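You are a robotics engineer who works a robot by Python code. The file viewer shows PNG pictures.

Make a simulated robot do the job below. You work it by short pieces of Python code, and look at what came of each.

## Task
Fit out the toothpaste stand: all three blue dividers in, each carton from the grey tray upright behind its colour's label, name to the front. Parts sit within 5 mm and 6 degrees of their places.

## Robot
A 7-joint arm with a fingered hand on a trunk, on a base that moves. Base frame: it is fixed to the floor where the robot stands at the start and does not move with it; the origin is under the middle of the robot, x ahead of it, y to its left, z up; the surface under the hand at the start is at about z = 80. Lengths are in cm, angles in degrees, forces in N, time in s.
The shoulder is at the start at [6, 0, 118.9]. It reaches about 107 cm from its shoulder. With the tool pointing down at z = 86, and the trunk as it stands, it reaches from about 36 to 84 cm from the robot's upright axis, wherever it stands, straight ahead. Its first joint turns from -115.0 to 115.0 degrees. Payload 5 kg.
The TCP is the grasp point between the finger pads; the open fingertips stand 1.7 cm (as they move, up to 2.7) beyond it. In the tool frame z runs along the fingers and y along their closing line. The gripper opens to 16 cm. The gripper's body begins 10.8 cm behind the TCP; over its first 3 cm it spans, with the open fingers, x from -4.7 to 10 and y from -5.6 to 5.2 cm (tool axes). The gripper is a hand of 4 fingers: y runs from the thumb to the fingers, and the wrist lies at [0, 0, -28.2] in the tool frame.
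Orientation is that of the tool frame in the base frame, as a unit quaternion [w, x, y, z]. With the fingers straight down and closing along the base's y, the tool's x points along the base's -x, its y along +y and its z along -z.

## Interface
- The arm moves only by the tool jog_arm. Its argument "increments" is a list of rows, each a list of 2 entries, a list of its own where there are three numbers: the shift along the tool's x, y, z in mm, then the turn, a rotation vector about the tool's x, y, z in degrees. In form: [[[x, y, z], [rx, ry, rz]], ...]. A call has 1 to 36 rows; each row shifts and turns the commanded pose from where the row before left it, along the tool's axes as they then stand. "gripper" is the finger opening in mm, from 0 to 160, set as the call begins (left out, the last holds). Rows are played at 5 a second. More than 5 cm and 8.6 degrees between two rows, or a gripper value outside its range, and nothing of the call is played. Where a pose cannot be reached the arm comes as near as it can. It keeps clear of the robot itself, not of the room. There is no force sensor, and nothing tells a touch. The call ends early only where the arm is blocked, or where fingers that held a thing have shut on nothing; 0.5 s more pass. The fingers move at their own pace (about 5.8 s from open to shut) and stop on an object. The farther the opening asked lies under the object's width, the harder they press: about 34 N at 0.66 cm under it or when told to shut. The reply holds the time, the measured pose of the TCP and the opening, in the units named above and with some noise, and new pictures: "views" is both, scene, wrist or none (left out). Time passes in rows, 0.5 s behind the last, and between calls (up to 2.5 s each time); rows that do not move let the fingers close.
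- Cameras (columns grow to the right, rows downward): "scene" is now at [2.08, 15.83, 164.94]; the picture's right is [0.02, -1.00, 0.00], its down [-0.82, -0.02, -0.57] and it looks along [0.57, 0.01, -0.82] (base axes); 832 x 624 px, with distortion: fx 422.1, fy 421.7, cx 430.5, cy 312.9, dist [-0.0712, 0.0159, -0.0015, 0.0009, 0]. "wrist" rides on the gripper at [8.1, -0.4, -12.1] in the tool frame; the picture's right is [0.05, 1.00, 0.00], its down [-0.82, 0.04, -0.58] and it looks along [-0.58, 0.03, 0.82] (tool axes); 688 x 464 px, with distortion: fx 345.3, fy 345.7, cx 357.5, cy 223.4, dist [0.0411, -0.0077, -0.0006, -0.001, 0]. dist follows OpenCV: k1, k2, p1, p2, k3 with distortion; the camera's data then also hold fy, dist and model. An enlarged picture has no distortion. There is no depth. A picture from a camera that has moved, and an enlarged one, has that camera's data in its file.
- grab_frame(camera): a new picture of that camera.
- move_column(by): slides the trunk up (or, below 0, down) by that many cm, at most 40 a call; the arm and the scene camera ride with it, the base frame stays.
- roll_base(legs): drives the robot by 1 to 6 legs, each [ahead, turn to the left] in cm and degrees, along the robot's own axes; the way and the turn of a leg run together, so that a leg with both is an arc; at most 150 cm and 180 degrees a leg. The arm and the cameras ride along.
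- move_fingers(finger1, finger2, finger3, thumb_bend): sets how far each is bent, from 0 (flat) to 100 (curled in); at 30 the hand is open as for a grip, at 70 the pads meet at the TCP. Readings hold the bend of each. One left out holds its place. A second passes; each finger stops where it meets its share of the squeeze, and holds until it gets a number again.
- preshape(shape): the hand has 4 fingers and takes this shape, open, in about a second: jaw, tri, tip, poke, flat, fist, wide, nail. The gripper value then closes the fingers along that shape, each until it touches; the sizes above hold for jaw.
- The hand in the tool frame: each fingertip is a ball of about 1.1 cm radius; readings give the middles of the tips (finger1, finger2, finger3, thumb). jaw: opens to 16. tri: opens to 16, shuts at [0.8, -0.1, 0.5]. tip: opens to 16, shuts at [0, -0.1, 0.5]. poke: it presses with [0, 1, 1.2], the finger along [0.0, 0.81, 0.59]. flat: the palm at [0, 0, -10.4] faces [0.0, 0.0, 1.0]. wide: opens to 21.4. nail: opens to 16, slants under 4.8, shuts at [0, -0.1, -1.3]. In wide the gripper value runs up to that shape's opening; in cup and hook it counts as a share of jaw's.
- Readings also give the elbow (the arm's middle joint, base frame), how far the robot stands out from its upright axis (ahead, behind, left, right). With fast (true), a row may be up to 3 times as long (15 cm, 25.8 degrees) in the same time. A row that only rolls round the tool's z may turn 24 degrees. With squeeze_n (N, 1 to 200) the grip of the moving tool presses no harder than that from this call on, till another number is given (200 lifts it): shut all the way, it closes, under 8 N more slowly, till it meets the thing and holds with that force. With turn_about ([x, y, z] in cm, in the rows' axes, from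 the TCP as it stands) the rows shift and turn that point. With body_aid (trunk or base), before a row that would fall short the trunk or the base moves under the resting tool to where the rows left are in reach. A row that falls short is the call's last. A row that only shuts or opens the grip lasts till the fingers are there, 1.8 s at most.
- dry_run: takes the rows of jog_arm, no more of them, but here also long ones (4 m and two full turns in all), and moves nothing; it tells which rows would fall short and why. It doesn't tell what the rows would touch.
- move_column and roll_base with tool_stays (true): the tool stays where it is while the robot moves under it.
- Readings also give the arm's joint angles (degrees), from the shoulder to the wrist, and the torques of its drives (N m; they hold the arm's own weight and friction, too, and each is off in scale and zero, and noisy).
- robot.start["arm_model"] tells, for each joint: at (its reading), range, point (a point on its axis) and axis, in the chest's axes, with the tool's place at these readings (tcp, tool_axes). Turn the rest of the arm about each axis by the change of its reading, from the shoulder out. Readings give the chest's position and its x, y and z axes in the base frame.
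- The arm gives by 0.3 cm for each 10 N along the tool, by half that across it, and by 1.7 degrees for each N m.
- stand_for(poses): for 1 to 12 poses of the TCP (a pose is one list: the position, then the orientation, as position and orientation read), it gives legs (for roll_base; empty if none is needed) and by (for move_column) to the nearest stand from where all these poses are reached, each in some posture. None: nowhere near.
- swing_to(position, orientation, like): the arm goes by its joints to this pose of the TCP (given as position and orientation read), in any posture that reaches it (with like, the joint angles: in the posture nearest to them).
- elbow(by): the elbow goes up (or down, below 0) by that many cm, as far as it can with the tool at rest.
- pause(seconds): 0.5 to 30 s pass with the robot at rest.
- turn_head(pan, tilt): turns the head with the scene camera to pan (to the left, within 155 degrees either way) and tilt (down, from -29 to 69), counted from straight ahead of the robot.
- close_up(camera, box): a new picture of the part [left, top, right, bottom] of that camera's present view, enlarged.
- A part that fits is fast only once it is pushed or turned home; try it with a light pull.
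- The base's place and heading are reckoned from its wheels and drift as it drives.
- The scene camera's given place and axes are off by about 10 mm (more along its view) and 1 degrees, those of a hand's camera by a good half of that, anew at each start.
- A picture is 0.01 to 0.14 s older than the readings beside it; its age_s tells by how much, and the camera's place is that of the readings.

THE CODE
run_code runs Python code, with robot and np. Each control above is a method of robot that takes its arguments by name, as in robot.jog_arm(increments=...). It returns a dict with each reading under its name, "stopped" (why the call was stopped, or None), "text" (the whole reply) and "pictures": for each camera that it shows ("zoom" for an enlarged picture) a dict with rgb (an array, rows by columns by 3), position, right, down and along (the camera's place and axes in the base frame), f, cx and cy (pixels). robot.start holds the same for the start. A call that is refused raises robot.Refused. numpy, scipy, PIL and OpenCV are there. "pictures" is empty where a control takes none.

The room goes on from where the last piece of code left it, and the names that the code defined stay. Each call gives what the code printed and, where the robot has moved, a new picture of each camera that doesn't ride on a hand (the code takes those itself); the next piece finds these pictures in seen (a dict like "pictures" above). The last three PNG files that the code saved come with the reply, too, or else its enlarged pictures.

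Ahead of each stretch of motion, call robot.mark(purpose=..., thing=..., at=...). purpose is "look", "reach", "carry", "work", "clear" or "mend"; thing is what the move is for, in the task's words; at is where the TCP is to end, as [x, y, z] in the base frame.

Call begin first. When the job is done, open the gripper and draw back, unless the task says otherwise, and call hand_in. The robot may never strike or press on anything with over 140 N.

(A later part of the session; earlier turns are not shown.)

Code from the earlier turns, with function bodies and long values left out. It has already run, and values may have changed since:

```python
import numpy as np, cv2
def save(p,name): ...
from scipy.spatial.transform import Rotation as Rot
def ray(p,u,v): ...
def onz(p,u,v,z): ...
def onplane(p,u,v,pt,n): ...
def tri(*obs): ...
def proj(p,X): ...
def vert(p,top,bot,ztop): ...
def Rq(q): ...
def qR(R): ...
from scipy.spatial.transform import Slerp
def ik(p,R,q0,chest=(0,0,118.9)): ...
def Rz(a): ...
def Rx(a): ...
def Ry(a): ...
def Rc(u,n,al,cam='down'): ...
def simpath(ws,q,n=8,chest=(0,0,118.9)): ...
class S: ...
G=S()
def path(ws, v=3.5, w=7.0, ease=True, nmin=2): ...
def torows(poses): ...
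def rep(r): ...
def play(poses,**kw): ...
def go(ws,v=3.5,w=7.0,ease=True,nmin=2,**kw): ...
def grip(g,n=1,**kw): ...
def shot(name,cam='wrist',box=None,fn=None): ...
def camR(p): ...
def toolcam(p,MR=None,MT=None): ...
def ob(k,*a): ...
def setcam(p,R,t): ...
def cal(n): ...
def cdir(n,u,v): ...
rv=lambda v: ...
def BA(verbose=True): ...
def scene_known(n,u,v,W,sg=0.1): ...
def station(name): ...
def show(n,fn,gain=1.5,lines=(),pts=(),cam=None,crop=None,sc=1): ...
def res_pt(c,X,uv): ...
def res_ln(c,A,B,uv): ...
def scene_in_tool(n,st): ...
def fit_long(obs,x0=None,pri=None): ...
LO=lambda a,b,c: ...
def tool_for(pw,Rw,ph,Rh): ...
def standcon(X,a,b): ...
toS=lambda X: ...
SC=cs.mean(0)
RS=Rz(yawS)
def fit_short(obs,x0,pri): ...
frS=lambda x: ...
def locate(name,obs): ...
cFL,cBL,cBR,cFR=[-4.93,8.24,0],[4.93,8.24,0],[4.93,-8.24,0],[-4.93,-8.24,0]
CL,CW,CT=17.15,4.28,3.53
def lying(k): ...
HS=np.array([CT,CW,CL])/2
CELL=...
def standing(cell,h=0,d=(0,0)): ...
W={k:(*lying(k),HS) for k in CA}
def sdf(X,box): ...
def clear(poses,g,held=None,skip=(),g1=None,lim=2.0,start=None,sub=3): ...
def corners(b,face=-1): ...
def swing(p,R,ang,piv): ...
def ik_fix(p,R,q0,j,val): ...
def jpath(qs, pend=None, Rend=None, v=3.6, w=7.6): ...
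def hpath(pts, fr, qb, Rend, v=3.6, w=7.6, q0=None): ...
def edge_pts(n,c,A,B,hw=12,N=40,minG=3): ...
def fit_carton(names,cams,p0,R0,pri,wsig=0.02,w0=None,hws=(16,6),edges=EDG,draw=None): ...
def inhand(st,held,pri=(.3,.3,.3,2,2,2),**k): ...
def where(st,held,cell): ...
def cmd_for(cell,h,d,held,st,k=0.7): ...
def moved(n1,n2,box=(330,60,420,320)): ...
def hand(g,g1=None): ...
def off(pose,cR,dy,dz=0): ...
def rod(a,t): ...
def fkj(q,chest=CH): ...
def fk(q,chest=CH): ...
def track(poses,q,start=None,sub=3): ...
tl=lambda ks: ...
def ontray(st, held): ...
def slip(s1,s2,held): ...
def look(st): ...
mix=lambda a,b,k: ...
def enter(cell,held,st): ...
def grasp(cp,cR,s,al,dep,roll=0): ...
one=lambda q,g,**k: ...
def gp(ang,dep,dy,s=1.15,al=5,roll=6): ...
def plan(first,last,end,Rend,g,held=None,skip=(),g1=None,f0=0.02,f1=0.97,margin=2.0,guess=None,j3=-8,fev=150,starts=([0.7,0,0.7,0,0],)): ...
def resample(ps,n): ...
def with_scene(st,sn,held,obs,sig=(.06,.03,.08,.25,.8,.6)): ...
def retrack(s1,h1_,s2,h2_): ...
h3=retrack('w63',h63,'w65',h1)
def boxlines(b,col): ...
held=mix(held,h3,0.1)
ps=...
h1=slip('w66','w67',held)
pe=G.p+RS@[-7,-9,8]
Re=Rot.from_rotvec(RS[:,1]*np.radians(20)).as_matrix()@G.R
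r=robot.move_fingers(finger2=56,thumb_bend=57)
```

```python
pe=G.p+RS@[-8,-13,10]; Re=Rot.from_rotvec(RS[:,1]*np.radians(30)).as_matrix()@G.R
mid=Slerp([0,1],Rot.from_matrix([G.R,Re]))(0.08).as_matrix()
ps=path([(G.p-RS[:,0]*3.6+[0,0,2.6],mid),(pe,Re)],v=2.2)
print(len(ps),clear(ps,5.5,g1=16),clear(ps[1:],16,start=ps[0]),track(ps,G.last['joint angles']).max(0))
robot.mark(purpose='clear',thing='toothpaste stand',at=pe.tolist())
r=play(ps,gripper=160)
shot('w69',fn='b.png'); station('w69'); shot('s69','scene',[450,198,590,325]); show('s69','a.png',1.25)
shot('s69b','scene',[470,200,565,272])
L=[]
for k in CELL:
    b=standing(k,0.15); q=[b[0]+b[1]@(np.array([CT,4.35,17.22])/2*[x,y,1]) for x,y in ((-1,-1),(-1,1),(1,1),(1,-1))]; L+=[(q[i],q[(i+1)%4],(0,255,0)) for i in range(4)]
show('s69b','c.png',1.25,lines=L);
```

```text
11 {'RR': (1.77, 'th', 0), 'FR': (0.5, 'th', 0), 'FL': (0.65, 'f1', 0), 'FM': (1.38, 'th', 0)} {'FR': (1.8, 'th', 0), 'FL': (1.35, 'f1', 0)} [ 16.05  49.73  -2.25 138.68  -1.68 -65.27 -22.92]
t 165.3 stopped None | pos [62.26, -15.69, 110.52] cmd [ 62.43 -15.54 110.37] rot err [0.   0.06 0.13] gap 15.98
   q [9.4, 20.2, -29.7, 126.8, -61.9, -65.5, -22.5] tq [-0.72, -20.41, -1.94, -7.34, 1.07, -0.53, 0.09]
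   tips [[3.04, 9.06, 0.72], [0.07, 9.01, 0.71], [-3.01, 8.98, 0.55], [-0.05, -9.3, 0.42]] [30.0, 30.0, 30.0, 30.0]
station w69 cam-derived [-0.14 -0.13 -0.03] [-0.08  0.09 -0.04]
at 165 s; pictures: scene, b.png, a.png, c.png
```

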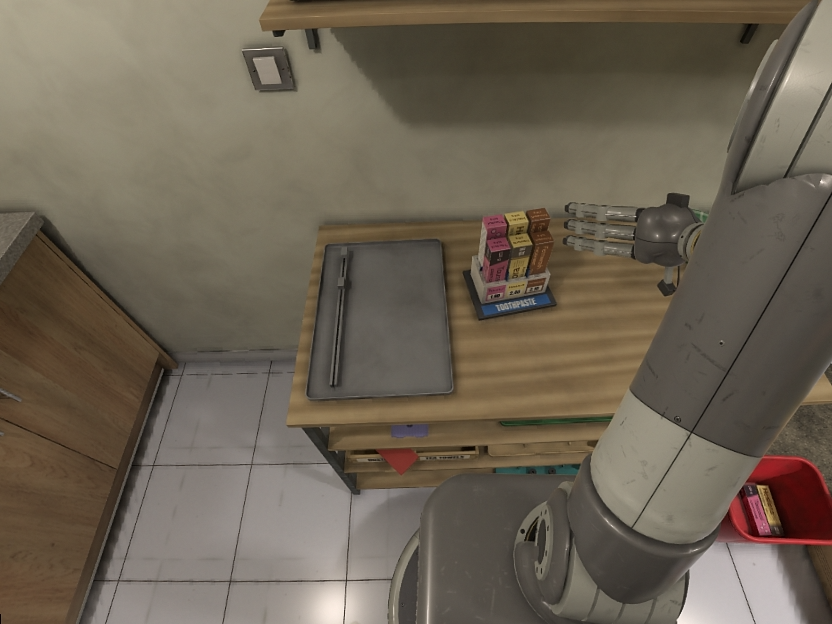

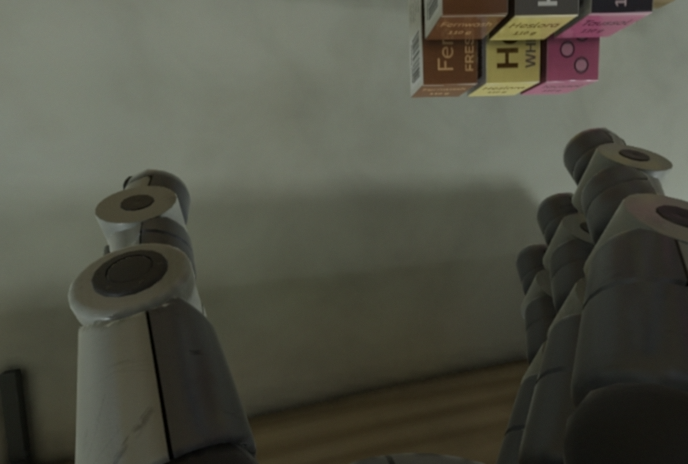

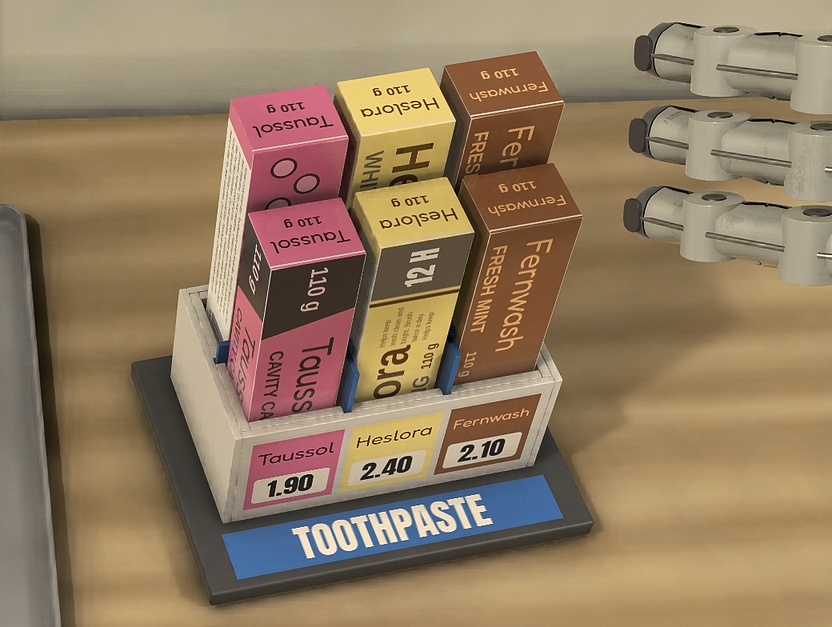

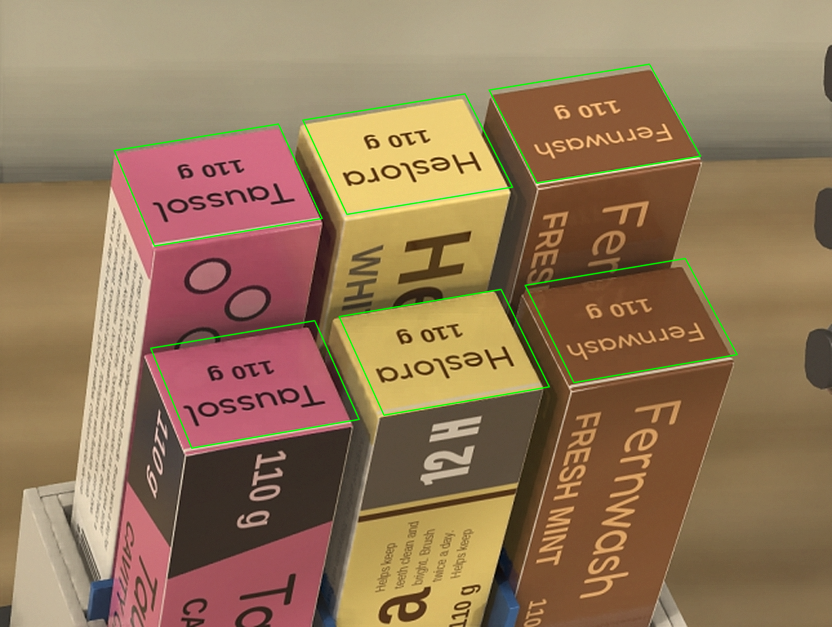

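```python
c=cal('s69b')
for k,(a,b) in {'RL':((154,250),(322,222)),'RM':((340,220),(508,190)),'RR':((535,186),(702,159)),'FL':((184,455),(353,425)),'FM':((377,417),(544,388)),'FR':((569,390),(734,361))}.items():
    z=SC[2]+CELL[k][2]+17.25; A,B=toS(onz(c,*a,z)),toS(onz(c,*b,z)); print(k,'offset cm',((A+B)/2+[CT/2,0,0]-CELL[k])[:2],'turn',np.degrees(np.arctan2(*(A-B)[:2])).round(1))
c=cal('s69')
print('short',[toS(onplane(c,*q,frS([-4.44,0,0]),RS[:,0])) for q in ((355,372),(456,355))],'long',toS(onplane(c,217,343,frS([-0.15,0,0]),RS[:,0])),'stand corners',toS(onz(c,242,434,SC[2])),toS(onz(c,563,379,SC[2])))
```

```text
RL offset cm [-0.06  0.  ] turn -0.1
RM offset cm [-0.05  0.14] turn -1.0
RR offset cm [-0.03 -0.01] turn 0.2
FL offset cm [-0.11  0.19] turn -0.4
FM offset cm [0.04 0.12] turn -0.2
FR offset cm [-0.15  0.13] turn -0.3
short [array([-4.44,  2.56,  2.87]), array([-4.44, -2.44,  2.8 ])] long [-0.15  7.9   1.5 ] stand corners [-4.69  7.85  0.  ] [-4.87 -8.27  0.  ]
at 165 s; pictures: none, as the robot has not moved
```

```python
shot('s70','scene',[468,245,556,305])
L=[(frS([-4.44,y,2.66]),frS([-3,y,2.66]),(255,0,0)) for y in (2.5,-2.5)]+[(frS([-4.44,y,2.66]),frS([-4.44,y,0]),(255,0,0)) for y in (2.5,-2.5)]+[(frS([0,7.78,1.3]),frS([0,6.8,1.3]),(255,0,0))]
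L+=[(frS(a),frS(b),(0,255,0)) for a,b in ((cFL,cFR),(cFL,cBL))]
show('s70','a.png',1.3,lines=L);
```

```text
at 165 s; pictures: a.png
```

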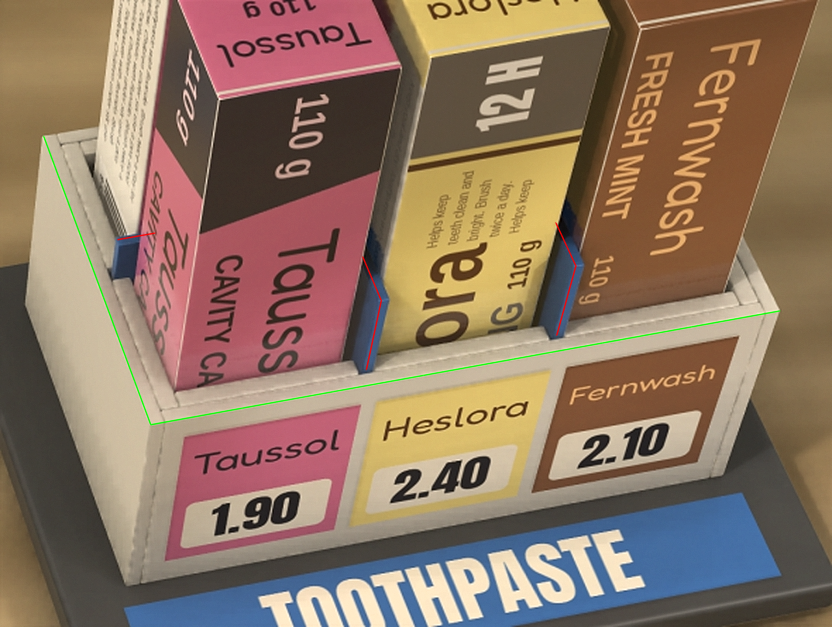

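Request:
hand_in()

```text
Handed in.
```

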